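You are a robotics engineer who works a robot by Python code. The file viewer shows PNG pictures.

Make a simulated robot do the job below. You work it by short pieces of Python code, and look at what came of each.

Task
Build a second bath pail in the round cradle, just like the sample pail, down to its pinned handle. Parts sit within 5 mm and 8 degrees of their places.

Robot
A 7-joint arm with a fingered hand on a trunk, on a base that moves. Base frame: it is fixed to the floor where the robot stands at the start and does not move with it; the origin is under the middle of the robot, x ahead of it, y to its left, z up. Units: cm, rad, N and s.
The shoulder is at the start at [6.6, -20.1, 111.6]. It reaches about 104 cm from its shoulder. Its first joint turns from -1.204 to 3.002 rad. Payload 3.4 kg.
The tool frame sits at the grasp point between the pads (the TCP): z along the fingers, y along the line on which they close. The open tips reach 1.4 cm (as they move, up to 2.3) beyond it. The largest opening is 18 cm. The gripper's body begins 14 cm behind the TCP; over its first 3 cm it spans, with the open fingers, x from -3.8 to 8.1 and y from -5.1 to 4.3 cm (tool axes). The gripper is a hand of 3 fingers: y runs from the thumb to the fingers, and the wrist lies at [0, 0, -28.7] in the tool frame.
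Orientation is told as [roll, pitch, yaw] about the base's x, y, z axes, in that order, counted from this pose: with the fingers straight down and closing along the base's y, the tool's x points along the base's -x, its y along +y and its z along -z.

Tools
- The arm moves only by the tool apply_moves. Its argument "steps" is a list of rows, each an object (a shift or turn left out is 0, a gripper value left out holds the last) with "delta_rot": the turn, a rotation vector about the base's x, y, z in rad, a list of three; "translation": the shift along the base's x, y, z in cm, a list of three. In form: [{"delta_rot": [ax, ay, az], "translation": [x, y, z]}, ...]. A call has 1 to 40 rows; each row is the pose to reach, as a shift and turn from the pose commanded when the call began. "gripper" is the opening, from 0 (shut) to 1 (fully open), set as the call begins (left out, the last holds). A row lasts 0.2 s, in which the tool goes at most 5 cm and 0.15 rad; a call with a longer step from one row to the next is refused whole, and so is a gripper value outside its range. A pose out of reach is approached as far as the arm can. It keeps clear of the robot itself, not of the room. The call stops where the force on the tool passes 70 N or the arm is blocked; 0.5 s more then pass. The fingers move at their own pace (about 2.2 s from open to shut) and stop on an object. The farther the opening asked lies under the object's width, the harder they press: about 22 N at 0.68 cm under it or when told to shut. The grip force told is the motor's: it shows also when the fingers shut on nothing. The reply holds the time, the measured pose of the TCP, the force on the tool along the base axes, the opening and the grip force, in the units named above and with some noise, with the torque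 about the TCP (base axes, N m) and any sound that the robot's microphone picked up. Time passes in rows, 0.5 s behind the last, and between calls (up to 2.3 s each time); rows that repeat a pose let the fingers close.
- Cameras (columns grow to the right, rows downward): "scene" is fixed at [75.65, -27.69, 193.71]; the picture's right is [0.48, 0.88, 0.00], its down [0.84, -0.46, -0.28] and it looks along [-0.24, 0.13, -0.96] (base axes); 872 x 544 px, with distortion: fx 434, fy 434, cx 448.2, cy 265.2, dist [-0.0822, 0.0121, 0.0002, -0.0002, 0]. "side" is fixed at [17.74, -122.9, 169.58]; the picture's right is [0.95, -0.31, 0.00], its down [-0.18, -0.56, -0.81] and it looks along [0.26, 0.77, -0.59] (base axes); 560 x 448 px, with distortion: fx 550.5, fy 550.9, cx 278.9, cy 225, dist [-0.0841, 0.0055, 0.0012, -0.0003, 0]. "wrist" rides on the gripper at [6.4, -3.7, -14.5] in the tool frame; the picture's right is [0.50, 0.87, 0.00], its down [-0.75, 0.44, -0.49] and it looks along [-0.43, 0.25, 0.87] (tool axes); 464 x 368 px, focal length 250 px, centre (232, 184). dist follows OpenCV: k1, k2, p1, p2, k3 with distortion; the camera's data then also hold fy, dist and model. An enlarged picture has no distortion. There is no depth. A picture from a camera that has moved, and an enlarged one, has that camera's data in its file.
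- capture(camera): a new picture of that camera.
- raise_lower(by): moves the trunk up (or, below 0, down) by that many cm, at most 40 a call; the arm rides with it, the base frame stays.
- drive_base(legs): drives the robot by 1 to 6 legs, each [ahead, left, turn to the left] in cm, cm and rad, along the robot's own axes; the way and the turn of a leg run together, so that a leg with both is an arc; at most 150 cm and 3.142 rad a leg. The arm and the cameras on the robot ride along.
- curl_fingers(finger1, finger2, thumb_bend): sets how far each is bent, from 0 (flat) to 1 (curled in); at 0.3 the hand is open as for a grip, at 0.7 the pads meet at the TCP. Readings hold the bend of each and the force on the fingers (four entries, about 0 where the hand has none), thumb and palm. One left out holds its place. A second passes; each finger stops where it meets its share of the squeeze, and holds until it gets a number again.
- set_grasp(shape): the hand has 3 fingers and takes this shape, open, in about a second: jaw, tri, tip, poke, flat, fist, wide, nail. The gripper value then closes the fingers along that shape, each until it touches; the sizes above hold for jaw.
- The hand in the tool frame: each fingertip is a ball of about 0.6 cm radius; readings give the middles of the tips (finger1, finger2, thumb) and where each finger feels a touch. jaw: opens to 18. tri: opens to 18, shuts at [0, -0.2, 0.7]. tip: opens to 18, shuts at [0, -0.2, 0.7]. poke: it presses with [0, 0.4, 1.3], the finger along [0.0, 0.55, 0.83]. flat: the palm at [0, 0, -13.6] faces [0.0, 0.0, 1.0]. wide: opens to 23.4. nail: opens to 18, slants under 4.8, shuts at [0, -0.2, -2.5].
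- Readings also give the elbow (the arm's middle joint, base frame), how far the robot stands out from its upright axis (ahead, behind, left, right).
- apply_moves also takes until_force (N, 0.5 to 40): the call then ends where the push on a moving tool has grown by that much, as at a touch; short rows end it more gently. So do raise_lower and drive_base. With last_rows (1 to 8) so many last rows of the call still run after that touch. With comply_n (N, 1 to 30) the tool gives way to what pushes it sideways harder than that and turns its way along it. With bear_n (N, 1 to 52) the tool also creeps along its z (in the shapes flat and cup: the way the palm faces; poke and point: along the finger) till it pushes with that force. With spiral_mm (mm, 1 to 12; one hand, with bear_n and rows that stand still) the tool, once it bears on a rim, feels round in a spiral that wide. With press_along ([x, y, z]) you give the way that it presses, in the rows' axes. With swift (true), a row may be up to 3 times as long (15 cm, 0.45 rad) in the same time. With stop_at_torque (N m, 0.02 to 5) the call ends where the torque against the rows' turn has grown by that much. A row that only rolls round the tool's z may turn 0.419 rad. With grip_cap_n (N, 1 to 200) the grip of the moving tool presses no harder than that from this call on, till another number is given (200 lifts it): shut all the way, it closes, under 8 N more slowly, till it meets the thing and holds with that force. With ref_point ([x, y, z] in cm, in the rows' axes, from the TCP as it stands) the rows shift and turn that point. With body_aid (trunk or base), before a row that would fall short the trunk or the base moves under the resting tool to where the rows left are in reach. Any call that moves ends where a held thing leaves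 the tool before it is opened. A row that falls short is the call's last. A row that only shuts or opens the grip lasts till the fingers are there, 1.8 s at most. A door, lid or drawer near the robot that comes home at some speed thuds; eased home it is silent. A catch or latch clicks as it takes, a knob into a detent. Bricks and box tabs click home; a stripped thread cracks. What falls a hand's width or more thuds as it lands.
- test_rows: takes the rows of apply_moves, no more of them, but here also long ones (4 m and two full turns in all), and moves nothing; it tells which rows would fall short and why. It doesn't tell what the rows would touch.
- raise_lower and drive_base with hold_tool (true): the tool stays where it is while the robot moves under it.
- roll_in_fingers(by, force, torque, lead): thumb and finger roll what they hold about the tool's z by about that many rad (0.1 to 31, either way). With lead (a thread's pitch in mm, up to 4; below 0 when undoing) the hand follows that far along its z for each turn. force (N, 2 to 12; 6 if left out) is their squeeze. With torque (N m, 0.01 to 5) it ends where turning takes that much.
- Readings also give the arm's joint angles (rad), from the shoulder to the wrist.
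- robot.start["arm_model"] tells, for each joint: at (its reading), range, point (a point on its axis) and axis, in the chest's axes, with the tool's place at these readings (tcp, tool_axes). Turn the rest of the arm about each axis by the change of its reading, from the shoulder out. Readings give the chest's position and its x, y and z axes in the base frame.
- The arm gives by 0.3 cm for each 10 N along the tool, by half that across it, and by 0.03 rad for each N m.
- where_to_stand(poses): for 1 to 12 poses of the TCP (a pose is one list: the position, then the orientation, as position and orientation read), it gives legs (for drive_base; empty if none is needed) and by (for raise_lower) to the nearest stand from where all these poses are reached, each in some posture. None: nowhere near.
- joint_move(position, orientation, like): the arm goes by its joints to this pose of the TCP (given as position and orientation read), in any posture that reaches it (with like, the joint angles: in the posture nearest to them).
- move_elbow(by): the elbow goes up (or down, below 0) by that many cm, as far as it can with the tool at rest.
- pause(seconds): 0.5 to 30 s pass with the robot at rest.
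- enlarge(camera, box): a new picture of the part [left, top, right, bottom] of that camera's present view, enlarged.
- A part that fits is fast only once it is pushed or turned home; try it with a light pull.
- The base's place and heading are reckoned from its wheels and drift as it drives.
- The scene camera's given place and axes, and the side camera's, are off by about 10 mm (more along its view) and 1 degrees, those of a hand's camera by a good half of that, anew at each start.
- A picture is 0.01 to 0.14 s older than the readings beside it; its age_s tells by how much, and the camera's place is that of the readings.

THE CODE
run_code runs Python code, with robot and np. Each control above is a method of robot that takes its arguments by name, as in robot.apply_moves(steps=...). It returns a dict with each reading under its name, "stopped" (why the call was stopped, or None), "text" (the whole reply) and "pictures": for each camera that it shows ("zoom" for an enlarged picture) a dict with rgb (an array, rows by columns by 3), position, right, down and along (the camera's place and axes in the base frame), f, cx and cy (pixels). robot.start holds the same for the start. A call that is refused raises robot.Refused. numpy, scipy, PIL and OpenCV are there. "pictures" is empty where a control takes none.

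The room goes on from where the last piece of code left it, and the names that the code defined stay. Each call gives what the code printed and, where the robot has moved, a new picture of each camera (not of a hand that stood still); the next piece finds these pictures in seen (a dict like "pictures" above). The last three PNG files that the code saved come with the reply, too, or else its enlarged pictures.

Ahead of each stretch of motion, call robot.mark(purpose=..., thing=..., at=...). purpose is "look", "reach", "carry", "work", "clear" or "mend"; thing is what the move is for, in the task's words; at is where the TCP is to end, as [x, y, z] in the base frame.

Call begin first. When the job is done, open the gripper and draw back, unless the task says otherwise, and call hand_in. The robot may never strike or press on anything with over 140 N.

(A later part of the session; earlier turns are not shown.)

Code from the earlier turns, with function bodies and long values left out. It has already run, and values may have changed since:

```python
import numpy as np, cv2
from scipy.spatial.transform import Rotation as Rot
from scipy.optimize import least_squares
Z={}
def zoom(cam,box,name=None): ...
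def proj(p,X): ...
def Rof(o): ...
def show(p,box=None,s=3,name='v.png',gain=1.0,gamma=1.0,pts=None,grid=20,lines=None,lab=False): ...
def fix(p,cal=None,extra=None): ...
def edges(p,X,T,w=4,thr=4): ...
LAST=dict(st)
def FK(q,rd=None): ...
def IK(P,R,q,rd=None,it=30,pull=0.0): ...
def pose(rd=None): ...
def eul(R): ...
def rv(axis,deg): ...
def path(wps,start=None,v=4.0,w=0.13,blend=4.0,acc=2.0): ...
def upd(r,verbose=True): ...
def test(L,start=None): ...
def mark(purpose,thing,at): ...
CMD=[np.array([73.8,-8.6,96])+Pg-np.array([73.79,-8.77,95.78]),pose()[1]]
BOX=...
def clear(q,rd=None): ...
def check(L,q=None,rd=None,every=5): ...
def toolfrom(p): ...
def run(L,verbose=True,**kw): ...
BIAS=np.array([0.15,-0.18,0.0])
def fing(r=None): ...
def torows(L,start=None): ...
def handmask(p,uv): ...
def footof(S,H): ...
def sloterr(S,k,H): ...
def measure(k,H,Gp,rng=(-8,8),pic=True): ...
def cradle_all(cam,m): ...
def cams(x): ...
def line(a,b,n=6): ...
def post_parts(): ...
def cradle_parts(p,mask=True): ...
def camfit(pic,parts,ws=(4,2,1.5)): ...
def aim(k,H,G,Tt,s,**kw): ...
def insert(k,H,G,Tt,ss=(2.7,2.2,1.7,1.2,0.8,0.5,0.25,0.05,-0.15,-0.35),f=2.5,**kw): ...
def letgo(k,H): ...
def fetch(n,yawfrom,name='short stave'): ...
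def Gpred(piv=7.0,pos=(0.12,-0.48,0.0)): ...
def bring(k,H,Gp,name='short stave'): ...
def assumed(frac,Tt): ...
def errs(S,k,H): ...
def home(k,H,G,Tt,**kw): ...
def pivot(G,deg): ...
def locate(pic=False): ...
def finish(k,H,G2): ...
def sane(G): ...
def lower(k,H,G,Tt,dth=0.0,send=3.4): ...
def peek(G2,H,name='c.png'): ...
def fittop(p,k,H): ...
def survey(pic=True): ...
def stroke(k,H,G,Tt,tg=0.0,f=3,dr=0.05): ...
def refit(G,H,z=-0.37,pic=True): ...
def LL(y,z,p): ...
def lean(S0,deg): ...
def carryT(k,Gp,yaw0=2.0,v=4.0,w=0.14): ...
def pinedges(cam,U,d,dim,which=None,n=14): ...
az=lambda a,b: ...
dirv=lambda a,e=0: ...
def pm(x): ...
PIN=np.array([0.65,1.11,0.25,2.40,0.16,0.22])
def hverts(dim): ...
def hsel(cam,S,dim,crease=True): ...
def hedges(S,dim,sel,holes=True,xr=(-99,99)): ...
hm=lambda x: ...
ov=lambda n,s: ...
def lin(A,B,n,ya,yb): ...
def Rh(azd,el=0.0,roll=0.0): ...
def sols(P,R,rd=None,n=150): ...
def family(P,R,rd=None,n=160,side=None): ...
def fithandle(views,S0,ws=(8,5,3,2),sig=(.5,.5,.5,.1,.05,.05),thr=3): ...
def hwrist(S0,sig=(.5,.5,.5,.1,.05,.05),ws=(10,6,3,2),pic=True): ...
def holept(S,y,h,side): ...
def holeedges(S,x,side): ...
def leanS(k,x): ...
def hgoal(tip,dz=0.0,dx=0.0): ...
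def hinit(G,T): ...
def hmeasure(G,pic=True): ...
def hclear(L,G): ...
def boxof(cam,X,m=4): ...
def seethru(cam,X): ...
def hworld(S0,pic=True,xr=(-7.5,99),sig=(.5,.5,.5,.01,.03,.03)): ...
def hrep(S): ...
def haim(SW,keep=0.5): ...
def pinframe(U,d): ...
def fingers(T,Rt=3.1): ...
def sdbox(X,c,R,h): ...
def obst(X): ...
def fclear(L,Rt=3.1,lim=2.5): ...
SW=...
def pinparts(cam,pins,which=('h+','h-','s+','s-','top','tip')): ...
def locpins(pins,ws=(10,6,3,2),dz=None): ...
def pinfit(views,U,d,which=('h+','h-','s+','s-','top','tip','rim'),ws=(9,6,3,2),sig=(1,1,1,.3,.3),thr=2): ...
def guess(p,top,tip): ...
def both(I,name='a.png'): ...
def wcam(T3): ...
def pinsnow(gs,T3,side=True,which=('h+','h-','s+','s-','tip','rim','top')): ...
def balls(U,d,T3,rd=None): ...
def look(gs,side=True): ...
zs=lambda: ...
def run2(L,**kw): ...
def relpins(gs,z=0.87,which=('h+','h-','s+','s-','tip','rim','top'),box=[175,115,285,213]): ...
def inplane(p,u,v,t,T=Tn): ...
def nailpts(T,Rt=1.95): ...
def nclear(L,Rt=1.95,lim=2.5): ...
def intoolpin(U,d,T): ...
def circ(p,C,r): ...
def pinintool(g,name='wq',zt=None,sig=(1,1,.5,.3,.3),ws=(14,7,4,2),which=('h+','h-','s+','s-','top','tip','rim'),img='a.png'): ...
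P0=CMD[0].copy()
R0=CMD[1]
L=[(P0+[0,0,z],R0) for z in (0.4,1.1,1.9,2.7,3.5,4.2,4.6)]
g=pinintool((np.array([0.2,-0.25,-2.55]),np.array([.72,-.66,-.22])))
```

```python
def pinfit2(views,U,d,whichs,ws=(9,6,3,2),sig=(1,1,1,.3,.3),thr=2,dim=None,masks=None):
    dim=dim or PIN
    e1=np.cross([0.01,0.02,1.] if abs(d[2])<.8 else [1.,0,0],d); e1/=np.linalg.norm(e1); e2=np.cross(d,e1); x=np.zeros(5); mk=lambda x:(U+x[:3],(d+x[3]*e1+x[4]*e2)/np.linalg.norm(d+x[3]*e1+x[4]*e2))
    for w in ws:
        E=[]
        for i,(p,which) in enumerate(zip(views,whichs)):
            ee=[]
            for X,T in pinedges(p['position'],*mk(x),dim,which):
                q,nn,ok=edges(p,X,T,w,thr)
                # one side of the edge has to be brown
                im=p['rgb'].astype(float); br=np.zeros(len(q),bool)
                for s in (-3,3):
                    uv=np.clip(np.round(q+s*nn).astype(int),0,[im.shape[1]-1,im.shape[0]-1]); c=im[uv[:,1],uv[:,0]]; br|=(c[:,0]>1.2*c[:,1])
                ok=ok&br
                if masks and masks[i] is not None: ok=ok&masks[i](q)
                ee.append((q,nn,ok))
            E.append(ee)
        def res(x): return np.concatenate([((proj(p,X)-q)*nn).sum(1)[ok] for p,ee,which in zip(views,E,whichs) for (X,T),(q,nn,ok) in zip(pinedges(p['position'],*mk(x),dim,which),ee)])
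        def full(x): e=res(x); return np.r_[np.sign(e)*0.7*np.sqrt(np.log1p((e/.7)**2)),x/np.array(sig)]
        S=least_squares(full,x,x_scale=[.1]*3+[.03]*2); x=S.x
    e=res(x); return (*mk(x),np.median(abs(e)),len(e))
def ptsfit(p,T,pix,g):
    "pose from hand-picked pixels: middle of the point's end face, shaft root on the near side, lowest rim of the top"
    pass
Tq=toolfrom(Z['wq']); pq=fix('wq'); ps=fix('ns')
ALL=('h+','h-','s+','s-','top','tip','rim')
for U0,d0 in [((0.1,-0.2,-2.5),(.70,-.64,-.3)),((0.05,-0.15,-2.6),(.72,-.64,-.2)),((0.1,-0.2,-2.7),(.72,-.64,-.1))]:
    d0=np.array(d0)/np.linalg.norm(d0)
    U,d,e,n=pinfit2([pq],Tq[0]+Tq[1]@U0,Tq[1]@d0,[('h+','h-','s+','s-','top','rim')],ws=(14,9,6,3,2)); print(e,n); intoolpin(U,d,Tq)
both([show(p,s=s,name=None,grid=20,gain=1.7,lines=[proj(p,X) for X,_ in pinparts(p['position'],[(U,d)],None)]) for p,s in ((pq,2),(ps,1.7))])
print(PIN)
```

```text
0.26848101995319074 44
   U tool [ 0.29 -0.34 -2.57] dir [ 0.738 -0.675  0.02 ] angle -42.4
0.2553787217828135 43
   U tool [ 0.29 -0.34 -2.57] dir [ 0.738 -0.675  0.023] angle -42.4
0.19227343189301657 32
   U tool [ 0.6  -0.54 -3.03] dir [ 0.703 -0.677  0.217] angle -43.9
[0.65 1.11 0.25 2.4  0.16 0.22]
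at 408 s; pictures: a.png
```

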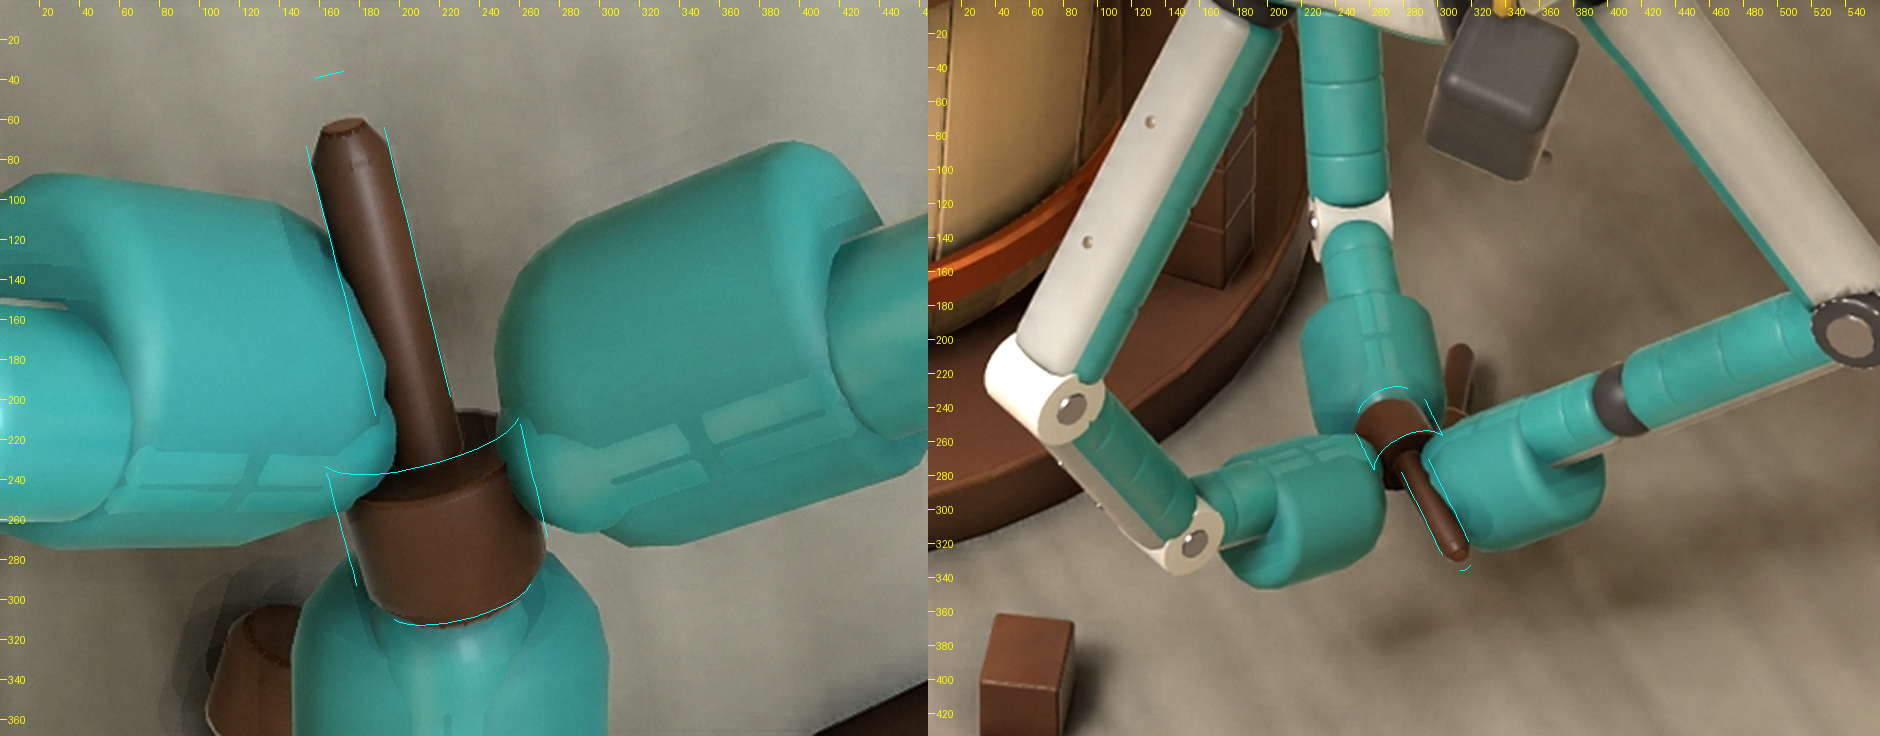

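```python
from scipy.spatial import cKDTree
def pincurves(cam,U,d,dim=None):
    rh,Lh,rs,Ls,ch,ct=PIN if dim is None else dim; v=cam-U; v/=np.linalg.norm(v); s=np.cross(d,v); s/=np.linalg.norm(s); u=np.cross(s,d)
    a=np.linspace(0,2*np.pi,240)[:,None]; ring=lambda C,r:C+r*(np.cos(a)*u+np.sin(a)*s); t=np.linspace(-.2,1.2,120)[:,None]
    return dict(rim=ring(U,rh),root=ring(U,rs),top=ring(U-Lh*d,rh-ch),top2=ring(U-(Lh-ch)*d,rh),
      head=np.r_[U+rh*s-t*Lh*d,U-rh*s-t*Lh*d],shaft=np.r_[U+rs*s+t*Ls*d,U-rs*s+t*Ls*d],tip=(U+Ls*d)[None])
def curvedist(uv,pts):
    if len(uv)==1: return (uv[0]-pts).ravel()
    j=np.clip(cKDTree(uv).query(pts)[1],1,len(uv)-2); t=uv[j+1]-uv[j-1]; t/=np.linalg.norm(t,axis=1)[:,None]; r=pts-uv[j]; return t[:,0]*r[:,1]-t[:,1]*r[:,0]
def pickfit(views,U,d,free=None):
    "views: list of (picture, {curve: pixels}); free: sigma (px) of each view's own shift"
    e1=np.cross([0.01,0.02,1.] if abs(d[2])<.8 else [1.,0,0],d); e1/=np.linalg.norm(e1); e2=np.cross(d,e1); mk=lambda x:(U+x[:3],(d+x[3]*e1+x[4]*e2)/np.linalg.norm(d+x[3]*e1+x[4]*e2)); free=free or [0.01]*len(views)
    def res(x):
        o=[]
        for i,(p,D) in enumerate(views):
            C=pincurves(p['position'],*mk(x))
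            for k,pts in D.items(): o.append(curvedist(proj(p,C[k])+x[5+2*i:7+2*i],np.array(pts,float)))
            o.append(x[5+2*i:7+2*i]/free[i])
        return np.concatenate(o)
    S=least_squares(res,np.zeros(5+2*len(views)),x_scale=[.1]*3+[.03]*2+[1]*2*len(views),loss='soft_l1'); cov=np.linalg.inv(S.jac.T@S.jac)
    print('rms %.2f'%np.sqrt(np.mean(S.fun**2)),'sd',np.sqrt(np.diag(cov))[:5].round(3),'shifts',S.x[5:].round(1)); return mk(S.x)
h=lambda L,s=2,o=0:(np.array(L,float)+[0.5-o,0.5])/s
Dw=dict(tip=h([(343,126)]),rim=h([(360,498),(400,503),(450,494),(490,473),(460,410),(495,414)]),root=h([(400,467),(430,468),(460,453)]),top=h([(380,606),(410,622),(450,627),(490,614)]),head=h([(348,512),(362,560),(540,520),(545,542)]),shaft=h([(313,168),(329,222),(392,150),(423,275),(455,400)]))
Ds=dict(tip=h([(1459,553)],1.7,928),top=h([(1375,401),(1395,398),(1412,403)],1.7,928),shaft=h([(1398,478),(1442,549),(1420,463),(1466,540)],1.7,928),rim=h([(1385,452),(1405,438),(1425,440)],1.7,928))
U0,d0=Tq[0]+Tq[1]@[0.2,-0.3,-2.6],Tq[1]@np.array([.72,-.66,-.2])
U,d=pickfit([(pq,Dw)],U0,d0/np.linalg.norm(d0)); intoolpin(U,d,Tq)
U,d=pickfit([(pq,Dw),(ps,Ds)],U,d,[0.01,10]); intoolpin(U,d,Tq)
Uw,dw=pinfit2([pq],U,d,[('h+','h-','s+','s-','top','rim','tip')],ws=(3,2))[:2]; intoolpin(Uw,dw,Tq)
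both([show(p,s=s,name=None,grid=20,gain=1.7,lines=[proj(p,X) for X,_ in pinparts(p['position'],[(U,d)],None)]) for p,s in ((pq,2),(ps,1.7))])
```

```text
rms 1.70 sd [0.011 0.041 0.068 0.006 0.018] shifts [0. 0.]
   U tool [ 0.18 -0.27 -2.36] dir [ 0.735 -0.676  0.05 ] angle -42.6
rms 1.69 sd [0.01  0.04  0.066 0.005 0.015] shifts [ 0.   0.   2.5 -1.6]
   U tool [ 0.18 -0.27 -2.37] dir [ 0.736 -0.676  0.049] angle -42.6
   U tool [ 0.24 -0.31 -2.47] dir [ 0.736 -0.676  0.03 ] angle -42.6
at 408 s; pictures: a.png
```

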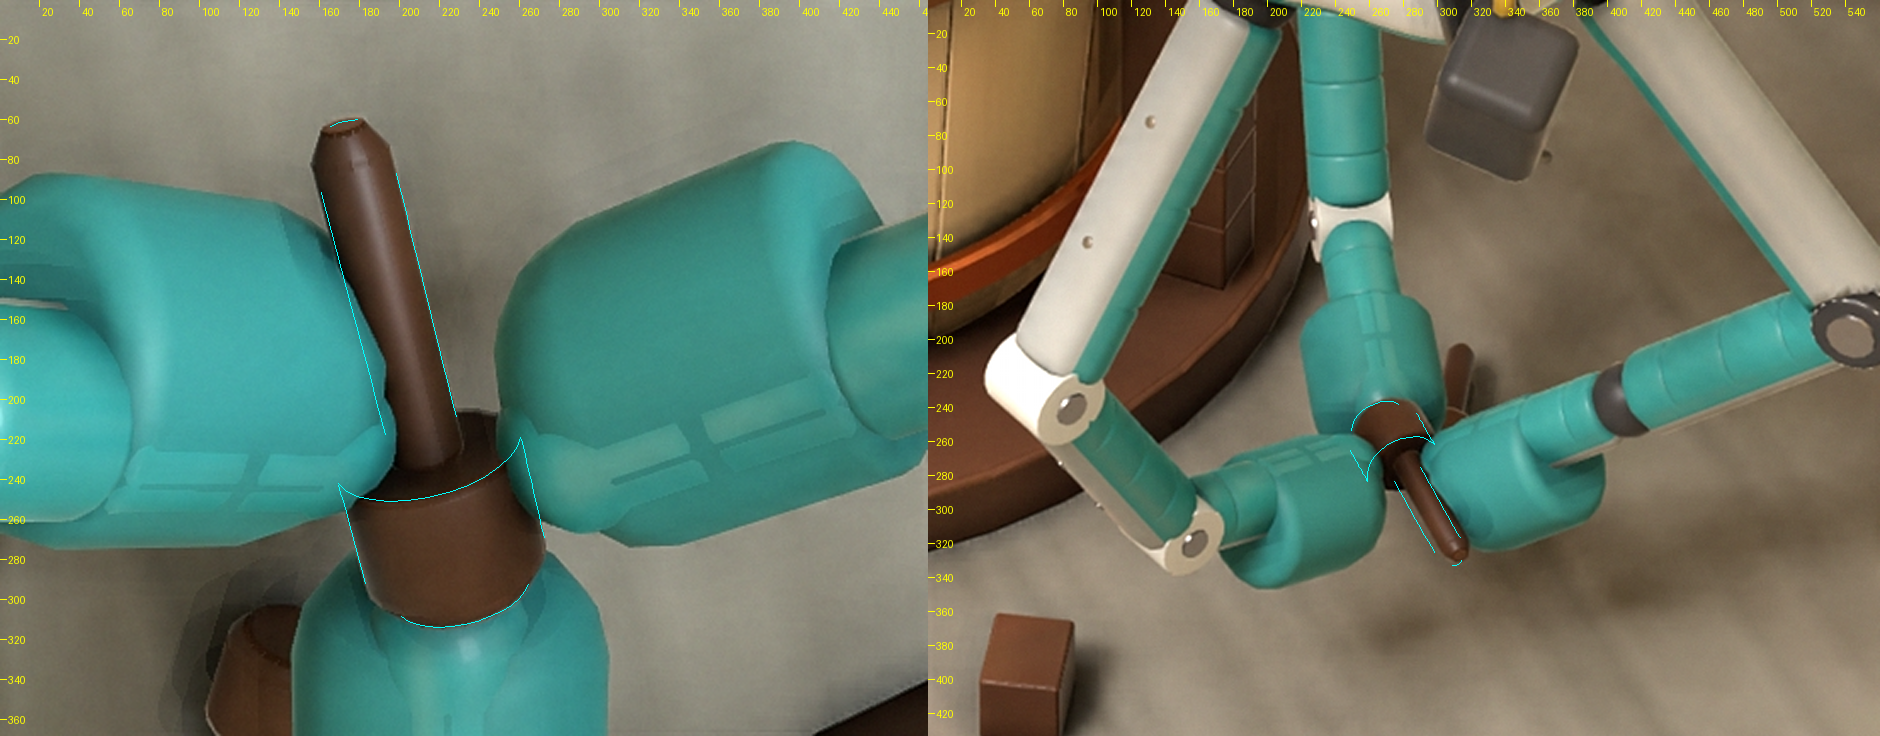

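```python
import linecache,re
ballc=circ
found=[]
for k,v in list(linecache.cache.items()):
    try:
        src=''.join(v[2])
    except Exception: continue
    for m in re.finditer(r'^def circ\(.*?(?=^\S)',src+'\nx',re.S|re.M): found.append((k,m.group(0)))
for k,s in found: print(k,s)
```

```text
code12 def circ(c,r,a0=0,a1=360,n=90,ax=np.eye(3)):
    a=np.radians(np.linspace(a0,a1,n)); return np.array(c)+r*(np.outer(np.cos(a),ax[0])+np.outer(np.sin(a),ax[1])),np.outer(-np.sin(a),ax[0])+np.outer(np.cos(a),ax[1])

code157 def circ(p,C,r):
    v=C-p['position']; v/=np.linalg.norm(v); a=np.cross(v,[0.3,0.1,1.]); a/=np.linalg.norm(a); b=np.cross(v,a); return proj(p,C+r*(np.outer(np.cos(th),a)+np.outer(np.sin(th),b)))
at 408 s; pictures: none, as the robot has not moved
```

```python
exec(found[0][1])
def ballc(p,C,r):
    t=np.linspace(0,2*np.pi,30); v=C-p['position']; v/=np.linalg.norm(v); a=np.cross(v,[0.3,0.1,1.]); a/=np.linalg.norm(a); b=np.cross(v,a); return proj(p,C+r*(np.outer(np.cos(t),a)+np.outer(np.sin(t),b)))
GU,GD=np.array([0.24,-0.31,-2.48]),np.array([0.736,-0.676,0.03]); GD/=np.linalg.norm(GD)
def pinpose(tipw,azd,down=np.array([0,0,-1.]),G=None):
    "tool pose that puts the pin's point at tipw, its axis along down, the hand pointing along azimuth azd"
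    U,d=G or (GU,GD); zt=np.array([0,0,1.])-d*d[2]; zt/=np.linalg.norm(zt); A=np.c_[d,zt,np.cross(d,zt)]
    f=dirv(np.radians(azd),0); f=f-down*(f@down); f/=np.linalg.norm(f); R=np.c_[down,f,np.cross(down,f)]@A.T
    return np.array(tipw)-R@(U+2.4*d),R
H1=SW[0]+SW[1]@[-10.665,0,0.805]; print(H1)
for az in (-15,-30,-45,-60):
    T=pinpose(H1+[0,0,1.0],az); print('az',az,T[0].round(1)); nclear([T,pinpose(H1-[0,0,1.2],az)],1.1)
    last=-99
    for a,m,q,el in family(*T,n=80):
        if a-last>12: print('   %.0f m %.2f'%(a,m),q.round(2),el.round(0),{k:round(float(d),1) for k,d in clear(q).items() if d<5}); last=a
```

```text
[48.241  0.393 96.806]
az -15 [ 50.7  -0.2 100.5]
{'tall': (0.23, 0, 57), 'handle': (-0.6, 1, 52)}
   127 m 0.00 [ 0.73  0.29 -1.75  1.92 -0.86 -2.    0.81] [ 27. -28.  99.] {}
   160 m 0.05 [ 0.22  0.23 -1.09  2.25  1.95  1.55 -2.95] [ 11. -26.  91.] {}
   179 m 0.47 [-0.    0.07 -0.97  1.88 -1.44 -1.26  0.48] [  4. -20.  90.] {}
   206 m 0.20 [-0.29 -0.21 -0.67  1.88 -1.73 -0.83  0.49] [ -7. -11.  92.] {}
   221 m 0.02 [-0.43 -0.38 -0.52  1.89 -1.96 -0.6   0.58] [-10.  -5.  95.] {}
az -30 [ 50.4  -0.8 100.5]
{'tall': (0.7, 0, 56), 'handle': (-0.45, 1, 52)}
   146 m 0.00 [ 0.51  0.1  -1.45  1.71 -1.08 -2.01  0.65] [ 21. -21.  94.] {}
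   162 m 0.05 [ 0.27  0.06 -1.13  2.08  1.78  1.78 -2.95] [ 14. -20.  91.] {}
   178 m 0.34 [ 0.1  -0.07 -1.01  1.69 -1.5  -1.55  0.52] [  8. -15.  90.] {}
   204 m 0.10 [-0.18 -0.3  -0.71  1.69 -1.83 -1.16  0.56] [-2. -7. 92.] {}
   216 m 0.00 [-0.31 -0.4  -0.71  2.07  1.35  0.99 -2.95] [-6. -4. 95.] {}
az -45 [ 50.   -1.3 100.5]
{'tall': (1.13, 0, 52), 'handle': (-0.29, 1, 52)}
   161 m 0.00 [ 0.38 -0.1  -1.2   1.47 -1.3  -2.01  0.61] [ 17. -13.  93.] {}
   174 m 0.17 [ 0.24 -0.18 -1.03  1.47 -1.49 -1.84  0.58] [ 12. -11.  92.] {}
   186 m 0.13 [ 0.11 -0.27 -0.87  1.47 -1.66 -1.67  0.58] [ 8. -8. 92.] {}
   200 m 0.01 [-0.03 -0.39 -0.7   1.47 -1.86 -1.48  0.61] [ 3. -4. 93.] {}
az -60 [ 49.5  -1.7 100.5]
{'tall': (1.44, 0, 52), 'handle': (-0.19, 1, 52)}
   177 m 0.00 [ 0.3  -0.3  -0.94  1.62  1.43  2.01 -2.9 ] [14. -6. 94.] {}
   191 m 0.00 [ 0.18 -0.4  -0.83  1.62  1.31  1.85 -2.86] [10. -3. 95.] {}
at 408 s; pictures: none, as the robot has not moved
```

```python
def jsim(q0,q1,Rt=1.1,every=2,n=20):
    L=[];m={}
    for i,s in enumerate(np.linspace(0,1,n+1)):
        q=q0+s*(q1-q0); p,R,pts,_=FK(q); L.append((p,R))
        for k,d in clear(q).items(): m[k]=min(m.get(k,99),d)
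        if every and i%every==0: print('  %.1f'%s,p.round(0),'z',R[:,2].round(2),'elb',pts[3].round(0),'wr',pts[5].round(0))
    a,b=L[0][0],L[-1][0]; u=(b-a)/np.linalg.norm(b-a); dev=max(np.linalg.norm(p-a-np.clip((p-a)@u,0,np.linalg.norm(b-a))*u) for p,_ in L)
    print('  dev %.1f minz %.1f'%(dev,min(p[2] for p,_ in L)),{k:round(float(d),1) for k,d in m.items() if d<7},end=' '); nclear(L,Rt,6); return L
print(BOX)
Tpre=pinpose(H1+[-1.0,1.0,5.0],-38)
for a,m,q,el in family(*Tpre,n=120):
    if q[5]>0 and m>0.1: print('   %.0f m %.2f'%(a,m),q.round(2),el.round(0))
qn=np.array(LAST['joint angles'])
Tl=(np.array([52,-27,103.]),CMD[1]); ql,e=IK(*Tl,qn); print(ql.round(2),e)
for like in ([0.17,-0.12,-1.0,1.6,-1.5,-1.7,0.55],[0.17,-0.12,-1.0,1.9,1.6,1.7,-2.6]):
    q1,e=IK(*Tpre,np.array(like)); print(q1.round(2),e); jsim(ql,q1)
```

```text
{'towel': ([58, -76, 99], [64, -45.5, 132]), 'table': ([34, -56, 70], [90, 33, 79]), 'wall': ([89.5, -200, 0], [100, 200, 300]), 'wallL': ([-100, 39, 0], [100, 45, 300]), 'sample': ([65, 3, 75], [85, 30, 97.5]), 'bench': ([20, -200, 0], [90, -58, 85]), 'pail': ([39.5, -21.4, 75], [57.9, -3, 89.4]), 'tallA': ([46.2, -22.3, 89], [51.2, -20.6, 98.8]), 'tallB': ([46.2, -3.7, 89], [50.6, -2, 98.8])}
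[ 1.99  1.   -1.96  2.05  1.73 -1.43 -1.42] 1.1119324927640695e-07
[ 0.19 -0.17 -1.03  1.63 -1.53 -1.72  0.44] 1.2089539743935045e-05
  0.0 [ 52. -27. 103.] z [ 0. -0. -1.] elb [ 25. -51. 136.] wr [ 52. -27. 132.]
  0.1 [ 59. -26. 101.] z [ 0.18 -0.16 -0.97] elb [ 29. -48. 133.] wr [ 54. -21. 129.]
  0.2 [ 65. -21.  99.] z [ 0.38 -0.22 -0.9 ] elb [ 32. -45. 129.] wr [ 54. -15. 125.]
  0.3 [ 69. -15.  99.] z [ 0.56 -0.22 -0.8 ] elb [ 35. -41. 123.] wr [ 53.  -9. 122.]
  0.4 [70. -9. 98.] z [ 0.71 -0.18 -0.68] elb [ 36. -37. 117.] wr [ 50.  -4. 118.]
  0.5 [70. -3. 99.] z [ 0.83 -0.14 -0.55] elb [ 35. -33. 111.] wr [ 47.   1. 115.]
  0.6 [ 69.   1. 100.] z [ 0.9  -0.14 -0.41] elb [ 32. -29. 105.] wr [ 43.   5. 112.]
  0.7 [ 65.   3. 102.] z [ 0.94 -0.19 -0.28] elb [ 28. -24. 100.] wr [ 38.   9. 110.]
  0.8 [ 61.   3. 103.] z [ 0.94 -0.3  -0.18] elb [ 23. -20.  95.] wr [ 34.  12. 108.]
  0.9 [ 56.   2. 104.] z [ 0.89 -0.45 -0.1 ] elb [ 17. -15.  93.] wr [ 30.  15. 107.]
  1.0 [ 49.  -0. 105.] z [ 0.79 -0.62 -0.03] elb [ 10. -11.  92.] wr [ 27.  18. 105.]
  dev 21.4 minz 98.4 {'fore-rail': 6.2, 'hand-rail': 6.5, 'hand-sample': 6.7, 'hand-tallB': 5.3} {'tall': (1.1, 12, 68), 'handle': (0.92, 14, 68)}
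[-0.17 -0.4  -0.83  2.02  1.3   1.29 -3.  ] 0.004325564456418984
  0.0 [ 52. -27. 103.] z [ 0. -0. -1.] elb [ 25. -51. 136.] wr [ 52. -27. 132.]
  0.1 [ 53. -12.  98.] z [ 0.03  0.24 -0.97] elb [ 30. -48. 132.] wr [ 52. -19. 126.]
  0.2 [51.  3. 95.] z [-0.02  0.53 -0.85] elb [ 34. -43. 127.] wr [ 51. -12. 120.]
  0.3 [45. 18. 97.] z [-0.1   0.79 -0.61] elb [ 35. -39. 120.] wr [ 48.  -5. 114.]
  0.4 [ 40.  29. 103.] z [-0.14  0.96 -0.24] elb [ 35. -34. 112.] wr [ 44.   2. 110.]
  0.5 [ 37.  36. 113.] z [-0.07  0.98  0.17] elb [ 32. -29. 105.] wr [ 39.   7. 108.]
  0.6 [ 39.  36. 122.] z [0.14 0.84 0.53] elb [ 27. -23.  99.] wr [ 35.  12. 107.]
  0.7 [ 44.  30. 127.] z [0.44 0.54 0.72] elb [ 21. -18.  94.] wr [ 31.  15. 107.]
  0.8 [ 50.  21. 126.] z [0.74 0.14 0.66] elb [ 13. -13.  92.] wr [ 29.  17. 107.]
  0.9 [ 53.  10. 117.] z [ 0.89 -0.27  0.37] elb [ 6. -8. 92.] wr [ 28.  18. 107.]
  1.0 [ 49.  -0. 104.] z [ 0.79 -0.62 -0.03] elb [-2. -3. 94.] wr [ 27.  18. 105.]
  dev 41.4 minz 95.4 {'fore-rail': 6.2, 'fore-tallB': 6.2, 'hand-rail': 6.5, 'hand-tallB': 3.1} {'tall': (-1.01, 4, 17), 'handle': (-1.06, 4, 14)}
at 408 s; pictures: none, as the robot has not moved
```

```python
for st,azp,hp in [((54,-22,107),-35,7),((55,-20,108),-35,8),((56,-20,107),-30,8),((57,-19,107),-35,7)]:
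    for tilt in (0,12):
        Tl=(np.array(st,float),rv([0,1,0],-tilt)@CMD[1]); L=path([(CMD[0]+[0,0,16],CMD[1]),Tl],start=tuple(CMD),v=4.5,w=0.12,blend=8)
        ql=qn
        for T in L: ql,e=IK(*T,ql)
        Tpre=pinpose(H1+[0,0,hp],azp); q1,e=IK(*Tpre,np.array([0.17,-0.12,-1.0,1.6,-1.5,-1.7,0.55]))
        print(st,azp,hp,tilt,ql.round(2),q1.round(2)); nclear(L,1.1,4); jsim(ql,q1,every=0)
```

```text
(54, -22, 107) -35 7 0 [ 2.01  0.86 -1.9   1.97  1.82 -1.47 -1.37] [ 0.2  -0.14 -1.03  1.72 -1.49 -1.68  0.38]
{'pail': (2.46, 0, 44), 'post': (0.98, 0, 44), 'tall': (3.64, 1, 69)}
  dev 20.6 minz 100.2 {} {'tall': (3.13, 18, 64), 'handle': (3.32, 14, 68)}
(54, -22, 107) -35 7 12 [ 2.03  0.97 -1.92  2.19  1.58 -1.37 -1.23] [ 0.2  -0.14 -1.03  1.72 -1.49 -1.68  0.38]
{'pail': (2.46, 0, 44), 'post': (0.98, 0, 44), 'tall': (3.64, 1, 69)}
  dev 19.0 minz 104.6 {} {'tall': (3.82, 18, 64), 'handle': (4.84, 15, 68)}
(55, -20, 108) -35 8 0 [ 2.01  0.81 -1.88  1.93  1.84 -1.48 -1.35] [ 0.21 -0.15 -1.02  1.74 -1.49 -1.68  0.35]
{'pail': (2.47, 0, 44), 'post': (0.95, 0, 44), 'tall': (3.58, 1, 69)}
  dev 20.8 minz 100.6 {} {'tall': (4.12, 18, 64), 'handle': (4.42, 14, 68)}
(55, -20, 108) -35 8 12 [ 2.03  0.91 -1.9   2.15  1.61 -1.37 -1.21] [ 0.21 -0.15 -1.02  1.74 -1.49 -1.68  0.35]
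{'pail': (2.47, 0, 44), 'post': (0.95, 0, 44), 'tall': (3.58, 1, 69)}
  dev 19.3 minz 105.1 {} {'tall': (4.82, 18, 64)}
(56, -20, 107) -30 8 0 [ 1.99  0.79 -1.89  1.9   1.82 -1.47 -1.37] [ 0.19 -0.1  -1.04  1.81 -1.45 -1.62  0.33]
{'pail': (2.46, 0, 44), 'post': (0.99, 0, 44), 'tall': (3.66, 0, 69)}
  dev 20.5 minz 98.6 {} {'tall': (3.75, 12, 68), 'handle': (3.44, 13, 68)}
(56, -20, 107) -30 8 12 [ 2.01  0.89 -1.91  2.12  1.59 -1.36 -1.22] [ 0.19 -0.1  -1.04  1.81 -1.45 -1.62  0.33]
{'pail': (2.46, 0, 44), 'post': (0.99, 0, 44), 'tall': (3.66, 0, 69)}
  dev 18.5 minz 103.1 {} {'tall': (4.53, 18, 64), 'handle': (5.18, 14, 68)}
(57, -19, 107) -35 7 0 [ 1.98  0.75 -1.88  1.86  1.83 -1.46 -1.37] [ 0.2  -0.14 -1.03  1.72 -1.49 -1.68  0.38]
{'pail': (2.47, 0, 44), 'post': (0.95, 0, 44), 'tall': (3.58, 1, 69)}
  dev 21.2 minz 98.9 {'hand-sample': 6.9} {'tall': (3.12, 18, 64), 'handle': (3.47, 14, 68)}
(57, -19, 107) -35 7 12 [ 2.    0.86 -1.91  2.08  1.59 -1.35 -1.22] [ 0.2  -0.14 -1.03  1.72 -1.49 -1.68  0.38]
{'pail': (2.47, 0, 44), 'post': (0.95, 0, 44), 'tall': (3.58, 1, 69)}
  dev 19.7 minz 103.4 {} {'tall': (3.8, 18, 64), 'handle': (5.07, 14, 68)}
at 408 s; pictures: none, as the robot has not moved
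```

```python
Tl=(np.array([56.,-22,107]),rv([0,1,0],-18)@CMD[1]); L=path([(CMD[0]+[0.3,0,14],CMD[1]),Tl],start=tuple(CMD),v=4.5,w=0.12,blend=10)
ql=check(L,every=0); nclear(L,1.1,5)
Tpre=pinpose(H1+[0,0,7.5],-36); q1,e=IK(*Tpre,np.array([0.17,-0.12,-1.0,1.6,-1.5,-1.7,0.55])); jsim(ql,q1,every=0)
print(test(L))
mark('carry','pin',pinpose(H1-[0,0,1.1],-42)[0])
r=run(L); fing()
qn=np.array(LAST['joint angles']); print(qn,LAST['chest position']); q1,e=IK(*Tpre,q1); jsim(qn,q1,every=0)
zoom('wrist',[175,135,285,222],'wq2')
def jmove(T,like):
    r=upd(robot.joint_move(position=list(map(float,T[0]-BIAS)),orientation=list(map(float,eul(T[1]))),like=list(map(float,like))))
    if not r['stopped']: CMD[:]=[np.array(T[0],float),T[1]]
    else: CMD[:]=[pose()[0]+BIAS,pose()[1]]
    print('   err',pose()[0]+BIAS-CMD[0],np.degrees(Rot.from_matrix(pose()[1]@CMD[1].T).as_rotvec()).round(2),r['joint angles'],r['elbow']); return r
print(eul(Tpre[1]),np.abs(Rof(eul(Tpre[1]))-Tpre[1]).max())
```

```text
{'fore-rail': 5.2, 'hand-rail': 5.8, 'hand-pail': 3.8, 'hand-tallA': 3.1}
{'pail': (2.48, 0, 44), 'post': (0.99, 0, 44), 'tall': (3.68, 0, 69), 'handle': (4.15, 0, 69)}
  dev 19.0 minz 105.9 {} {'tall': (4.57, 18, 64), 'handle': (5.63, 15, 68)}
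every row is in reach
fingertips at the last pose, as now bent (base frame): [[54.1, -22.1, 108.9], [55.3, -20.7, 109.3], [55.9, -22.6, 109.5]]
t 410.5 P [ 55.79 -21.86 107.27] O [-13.75 -11.63  49.68] F [-0.5, -0.1, -0.1] M [-0.04, 0.01, 0.0] w 1.09 ff 5.6 stop None
   err [-0.06 -0.04  0.27] [-0.09  0.27 -0.2 ]
   tips [[0.89, 0.51, -2.49], [-1.06, 0.63, -2.52], [-0.08, -1.14, -2.53]] ff [2.7, 4.4, 0.0, 0.0, 6.2, 0.0] touch [[0.67, 0.22, -2.49], [-0.64, 0.26, -2.52], [-0.1, -0.78, -2.53]] bend [0.73, 0.73, 0.48] meanF None
[ 2.     0.988 -1.925  2.231  1.44  -1.332 -1.164] [0.81, -0.57, 128.63]
  dev 18.8 minz 106.3 {} {'tall': (4.54, 18, 64), 'handle': (5.67, 15, 68)}
[ 1.526 -0.827 -2.166] 2.220446049250313e-16
at 411 s; pictures: scene, wrist, side, 592_zoom.png
```

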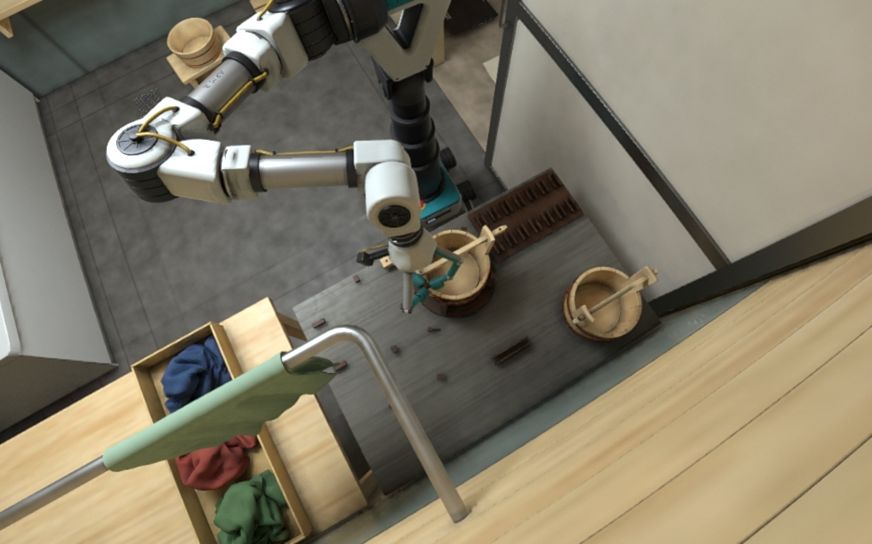

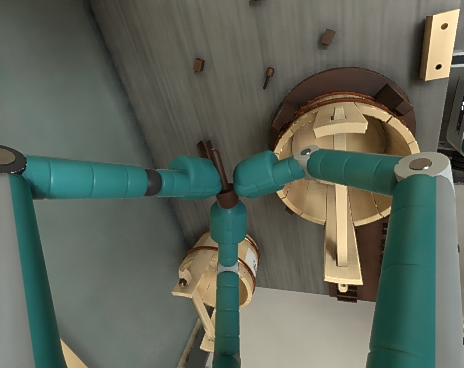

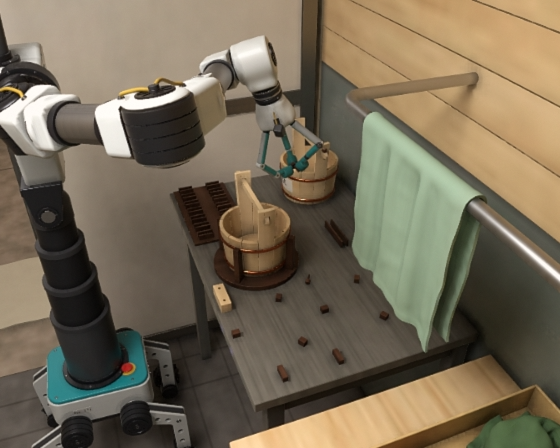

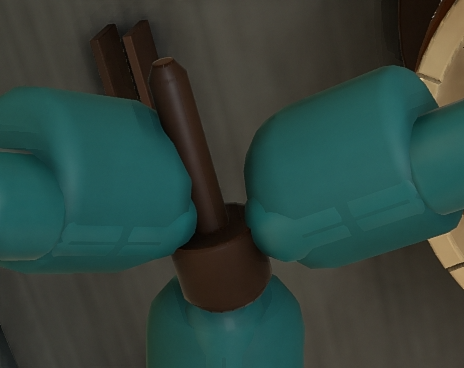

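```python
S2=hworld(SW,pic=False); print(S2[0]+S2[1]@[-10.665,0,0.805],H1)
st=robot.start['pictures']
both([show(st['side'],[150,150,420,400],s=3,name=None,grid=0),show(seen['side'],[150,150,420,400],s=3,name=None,grid=0)])
zoom('wrist',[380,0,464,100],'blk'); show(Z['blk'],s=1.5,name='b.png',grid=0)
```

```text
tip (along,left,up) [19.792 -0.068 -0.141] grip [-2.208 -0.043 -0.142] at hole0 [-0.046 -0.142] at hole7 [-0.066 -0.141] roll 1.0
   fit 0.24/304
[48.242  0.431 96.822] [48.241  0.393 96.806]
at 411 s; pictures: a.png, b.png
```

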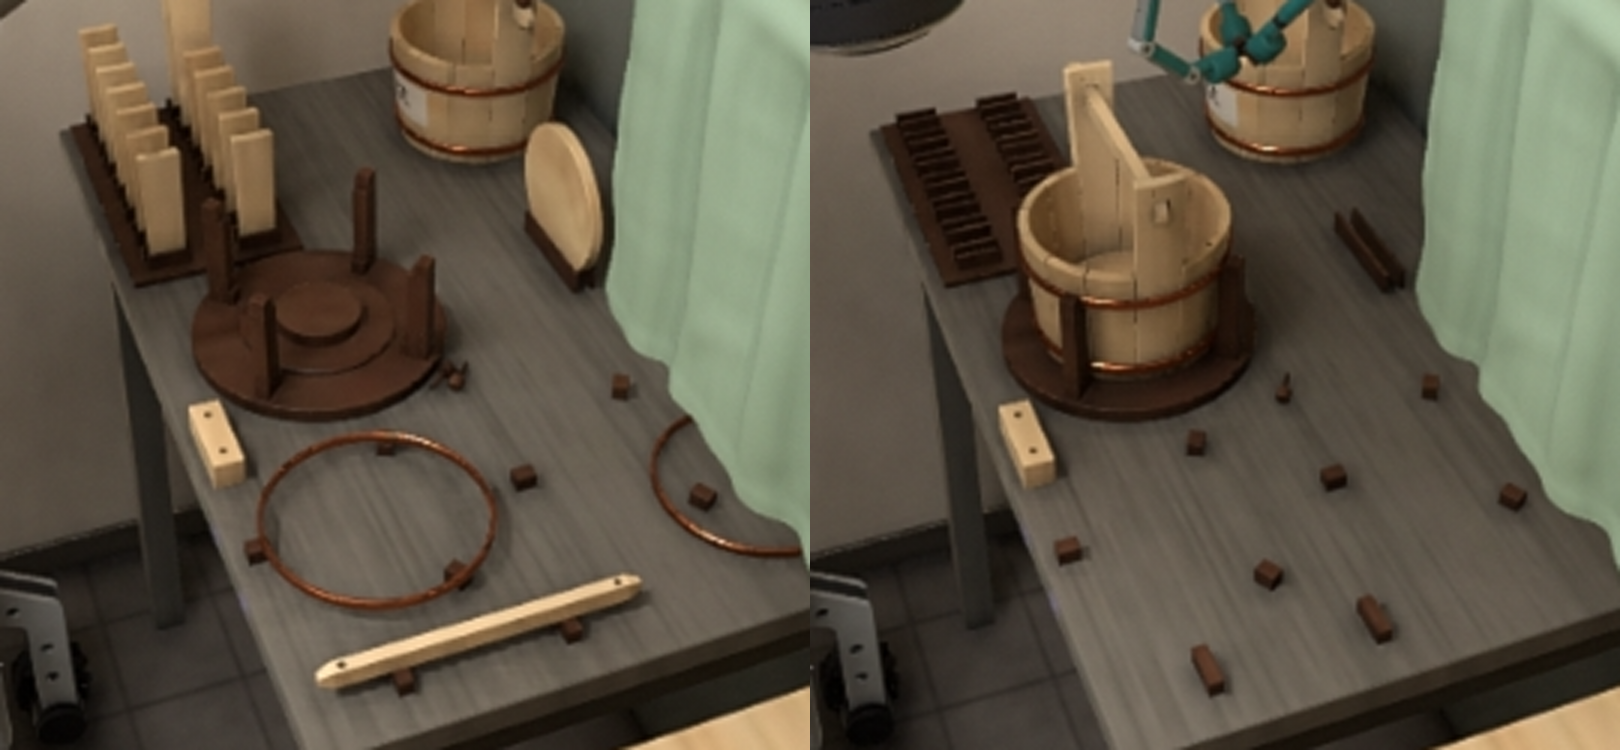

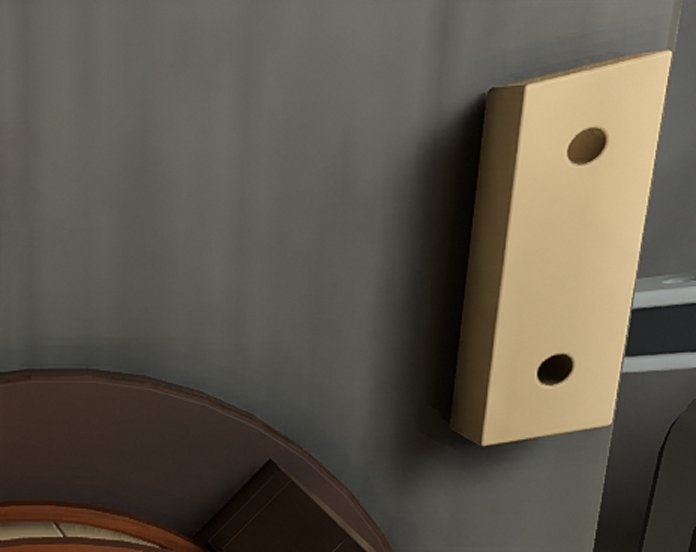

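```python
SW=S2; H1=SW[0]+SW[1]@[-10.665,0,0.805]
GD=np.array([np.cos(np.radians(-44.3)),np.sin(np.radians(-44.3)),0.03]); GD/=np.linalg.norm(GD)
Tpre=pinpose(H1+[0,0,7.5],-36); q1,e=IK(*Tpre,q1)
r=jmove(Tpre,q1); fing()
zoom('wrist',[175,135,285,222],'wq')
```

```text
Traceback (most recent call last):
  File "code172", line 4, in <module>
    r=jmove(Tpre,q1); fing()
  File "code170", line 10, in jmove
    r=upd(robot.joint_move(position=list(map(float,T[0]-BIAS)),orientation=list(map(float,eul(T[1]))),like=list(map(float,like))))
          ~~~~~~~~~~~~~~~~^^^^^^^^^^^^^^^^^^^^^^^^^^^^^^^^^^^^^^^^^^^^^^^^^^^^^^^^^^^^^^^^^^^^^^^^^^^^^^^^^^^^^^^^^^^^^^^^^^^^^^^
Refused: it found no way there; nothing moved
at 411 s; pictures: scene, wrist, side
```

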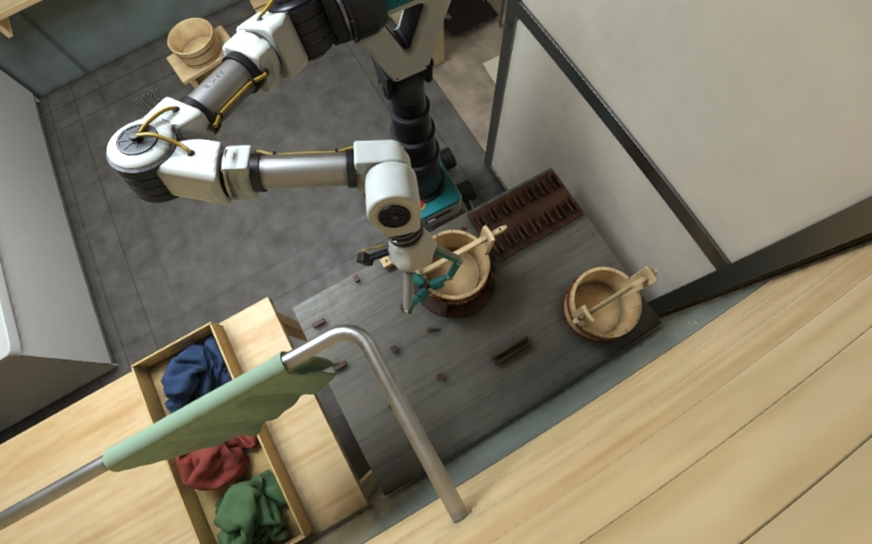

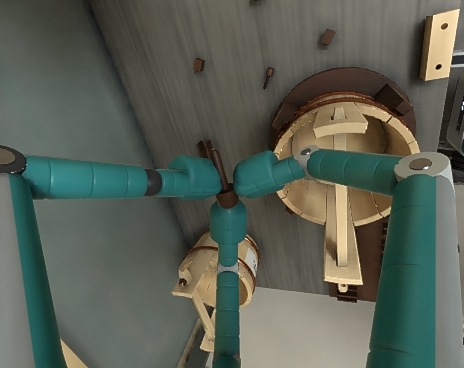

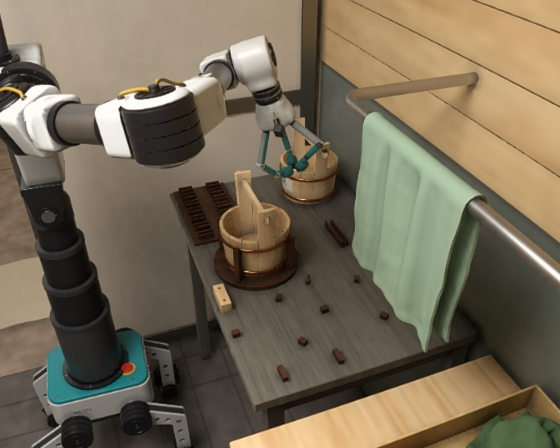

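```python
for az in (-36,-25,-15,0):
    T=pinpose(H1+[0,0,7.5],az); L=path([(np.array([58,-8,110.]),Rot.from_rotvec(0.5*Rot.from_matrix(T[1]@CMD[1].T).as_rotvec()).as_matrix()@CMD[1]),T],start=tuple(CMD),v=4.5,w=0.13,blend=10)
    print(az,len(L),test(L))
    T2=pinpose(H1-[0,0,1.2],az)
    print('   ',robot.where_to_stand(poses=[list(map(float,np.r_[t[0]-BIAS,eul(t[1])])) for t in (T,T2)])['text'])
```

```text
-36 21 every row is in reach
fingertips at the last pose, as now bent (base frame): [[48.7, 1.4, 106.7], [48.0, 0.4, 108.1], [47.6, 0.0, 106.2]]
    legs: []
by: 0.0
-25 20 every row is in reach
fingertips at the last pose, as now bent (base frame): [[48.5, 1.5, 106.7], [48.0, 0.4, 108.1], [47.8, -0.1, 106.2]]
    legs: []
by: 0.0
-15 19 every row is in reach
fingertips at the last pose, as now bent (base frame): [[48.3, 1.6, 106.7], [48.1, 0.4, 108.1], [47.9, -0.1, 106.2]]
    legs: []
by: 0.0
0 18 every row is in reach
fingertips at the last pose, as now bent (base frame): [[48.1, 1.6, 106.7], [48.1, 0.4, 108.1], [48.1, -0.2, 106.2]]
    legs: []
by: 0.0
at 411 s; pictures: scene, wrist, side
```

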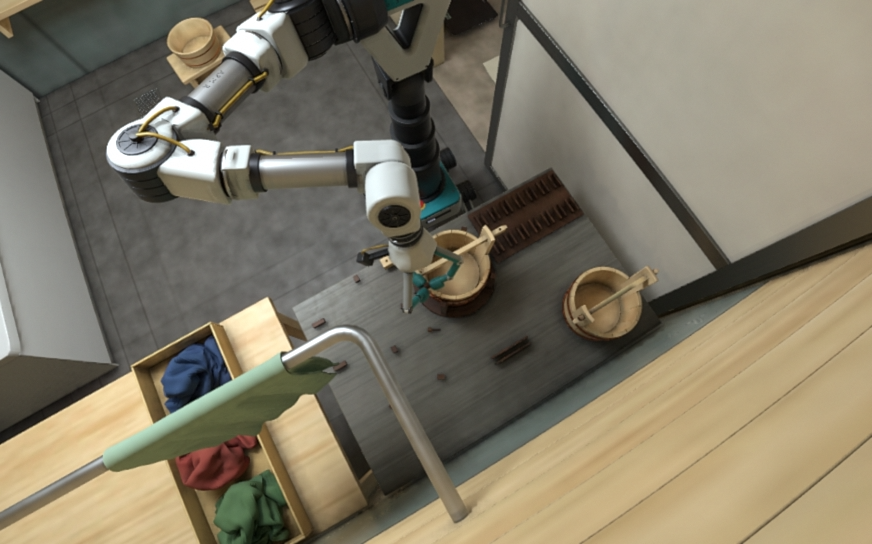

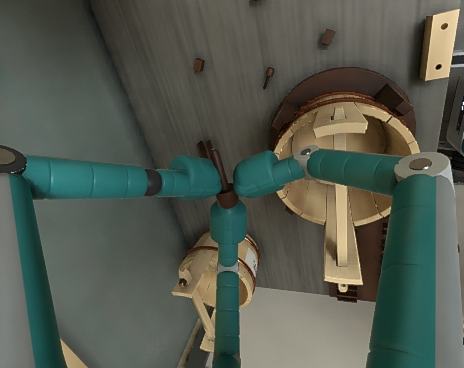

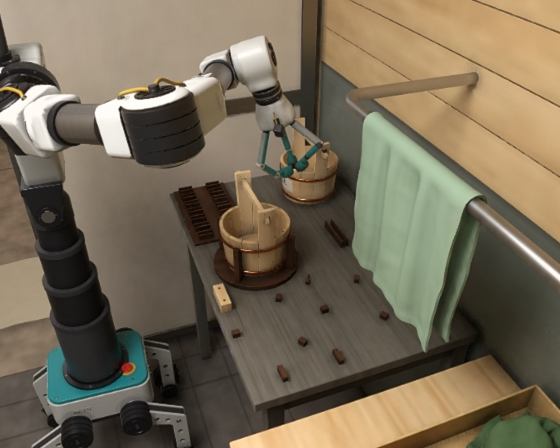

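```python
def midR(Ra,Rb,f=0.5): return Rot.from_rotvec(f*Rot.from_matrix(Rb@Ra.T).as_rotvec()).as_matrix()@Ra
for az in (-30,-36,-42,-48):
    T=pinpose(H1+[0,0,7.5],az); T2=pinpose(H1-[0,0,1.2],az)
    L=path([(np.array([57,-8,110.]),midR(CMD[1],T[1],0.55)),T,T2],start=tuple(CMD),v=4.5,w=0.12,blend=6)
    r=robot.test_rows(steps=torows(L)); print(az,len(L),r['text'])
print(r.keys())
T=pinpose(H1+[0,0,7.5],-36); T2=pinpose(H1+[0,0,1.5],-36)
L=path([(np.array([57,-8,110.]),midR(CMD[1],T[1],0.55)),T,T2],start=tuple(CMD),v=4.5,w=0.12,blend=6)
check(L,every=2); nclear(L,1.1,6)
```

```text
-30 23 every row is in reach
fingertips at the last pose, as now bent (base frame): [[48.6, 1.5, 98.0], [48.0, 0.4, 99.4], [47.7, 0.0, 97.5]]
-36 24 every row is in reach
fingertips at the last pose, as now bent (base frame): [[48.7, 1.4, 98.0], [48.0, 0.4, 99.4], [47.6, 0.0, 97.5]]
-42 24 every row is in reach
fingertips at the last pose, as now bent (base frame): [[48.8, 1.4, 98.0], [48.0, 0.4, 99.4], [47.6, 0.1, 97.5]]
-48 25 every row is in reach
fingertips at the last pose, as now bent (base frame): [[48.9, 1.3, 98.0], [48.0, 0.4, 99.4], [47.5, 0.1, 97.5]]
dict_keys(['stopped', 'text', 'every row is in reach', 'fingertips at the last pose, as now bent (base frame)', 'pictures'])
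0 [ 56.  -21.7 107.1] [ 1.99  0.99 -1.93  2.23  1.41 -1.31 -1.15] elb [ 25. -51. 137.] wr [ 47. -22. 134.] 0.000
2 [ 56.2 -19.6 107.5] [ 1.96  1.02 -1.93  2.32  1.25 -1.26 -0.9 ] elb [ 24. -52. 136.] wr [ 44. -21. 133.] 0.000
4 [ 56.4 -17.1 108.1] [ 1.9   1.02 -1.94  2.42  0.99 -1.24 -0.56] elb [ 24. -52. 134.] wr [ 40. -19. 132.] 0.000
6 [ 56.5 -14.5 108.6] [ 1.82  0.98 -1.95  2.48  0.72 -1.31 -0.22] elb [ 26. -51. 133.] wr [ 37. -16. 129.] 0.000
8 [ 56.7 -11.9 109.2] [ 1.72  0.88 -1.97  2.51  0.47 -1.46  0.1 ] elb [ 29. -48. 131.] wr [ 34. -12. 127.] 0.000
10 [ 56.9  -9.3 109.7] [ 1.64  0.73 -1.99  2.48  0.29 -1.67  0.38] elb [ 33. -44. 129.] wr [ 32.  -8. 124.] 0.000
12 [ 56.2  -7.2 109.6] [ 1.56  0.56 -2.03  2.43  0.16 -1.9   0.63] elb [ 36. -39. 126.] wr [ 30.  -3. 121.] 0.000
14 [ 54.7  -5.6 109. ] [ 1.85  0.23 -2.37  2.42  0.44 -2.01  1.3 ] elb [ 40. -27. 136.] wr [ 28.   1. 117.] 0.000
16 [ 53.2  -4.  108.3] [ 2.   -0.11 -2.47  2.36  0.83 -2.01  1.84] elb [ 38. -14. 141.] wr [ 27.   6. 113.] 0.000
18 [ 51.7  -2.5 107.7] [ 2.02 -0.33 -2.46  2.24  1.13 -2.01  2.15] elb [ 36.  -6. 141.] wr [ 27.  11. 110.] 0.000
20 [ 50.3  -1.  105.1] [ 1.92 -0.4  -2.47  2.06  1.32 -2.01  2.35] elb [ 36.  -4. 138.] wr [ 29.  15. 107.] 0.075
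22 [ 50.3  -1.  101. ] [ 1.81 -0.4  -2.54  1.99  1.28 -2.01  2.37] elb [ 37.  -4. 134.] wr [ 30.  14. 102.] 0.103
{'hand-tallB': 4.1}
{'tall': (1.07, 22, 56), 'handle': (1.9, 22, 56)}
at 411 s; pictures: scene, wrist, side
```

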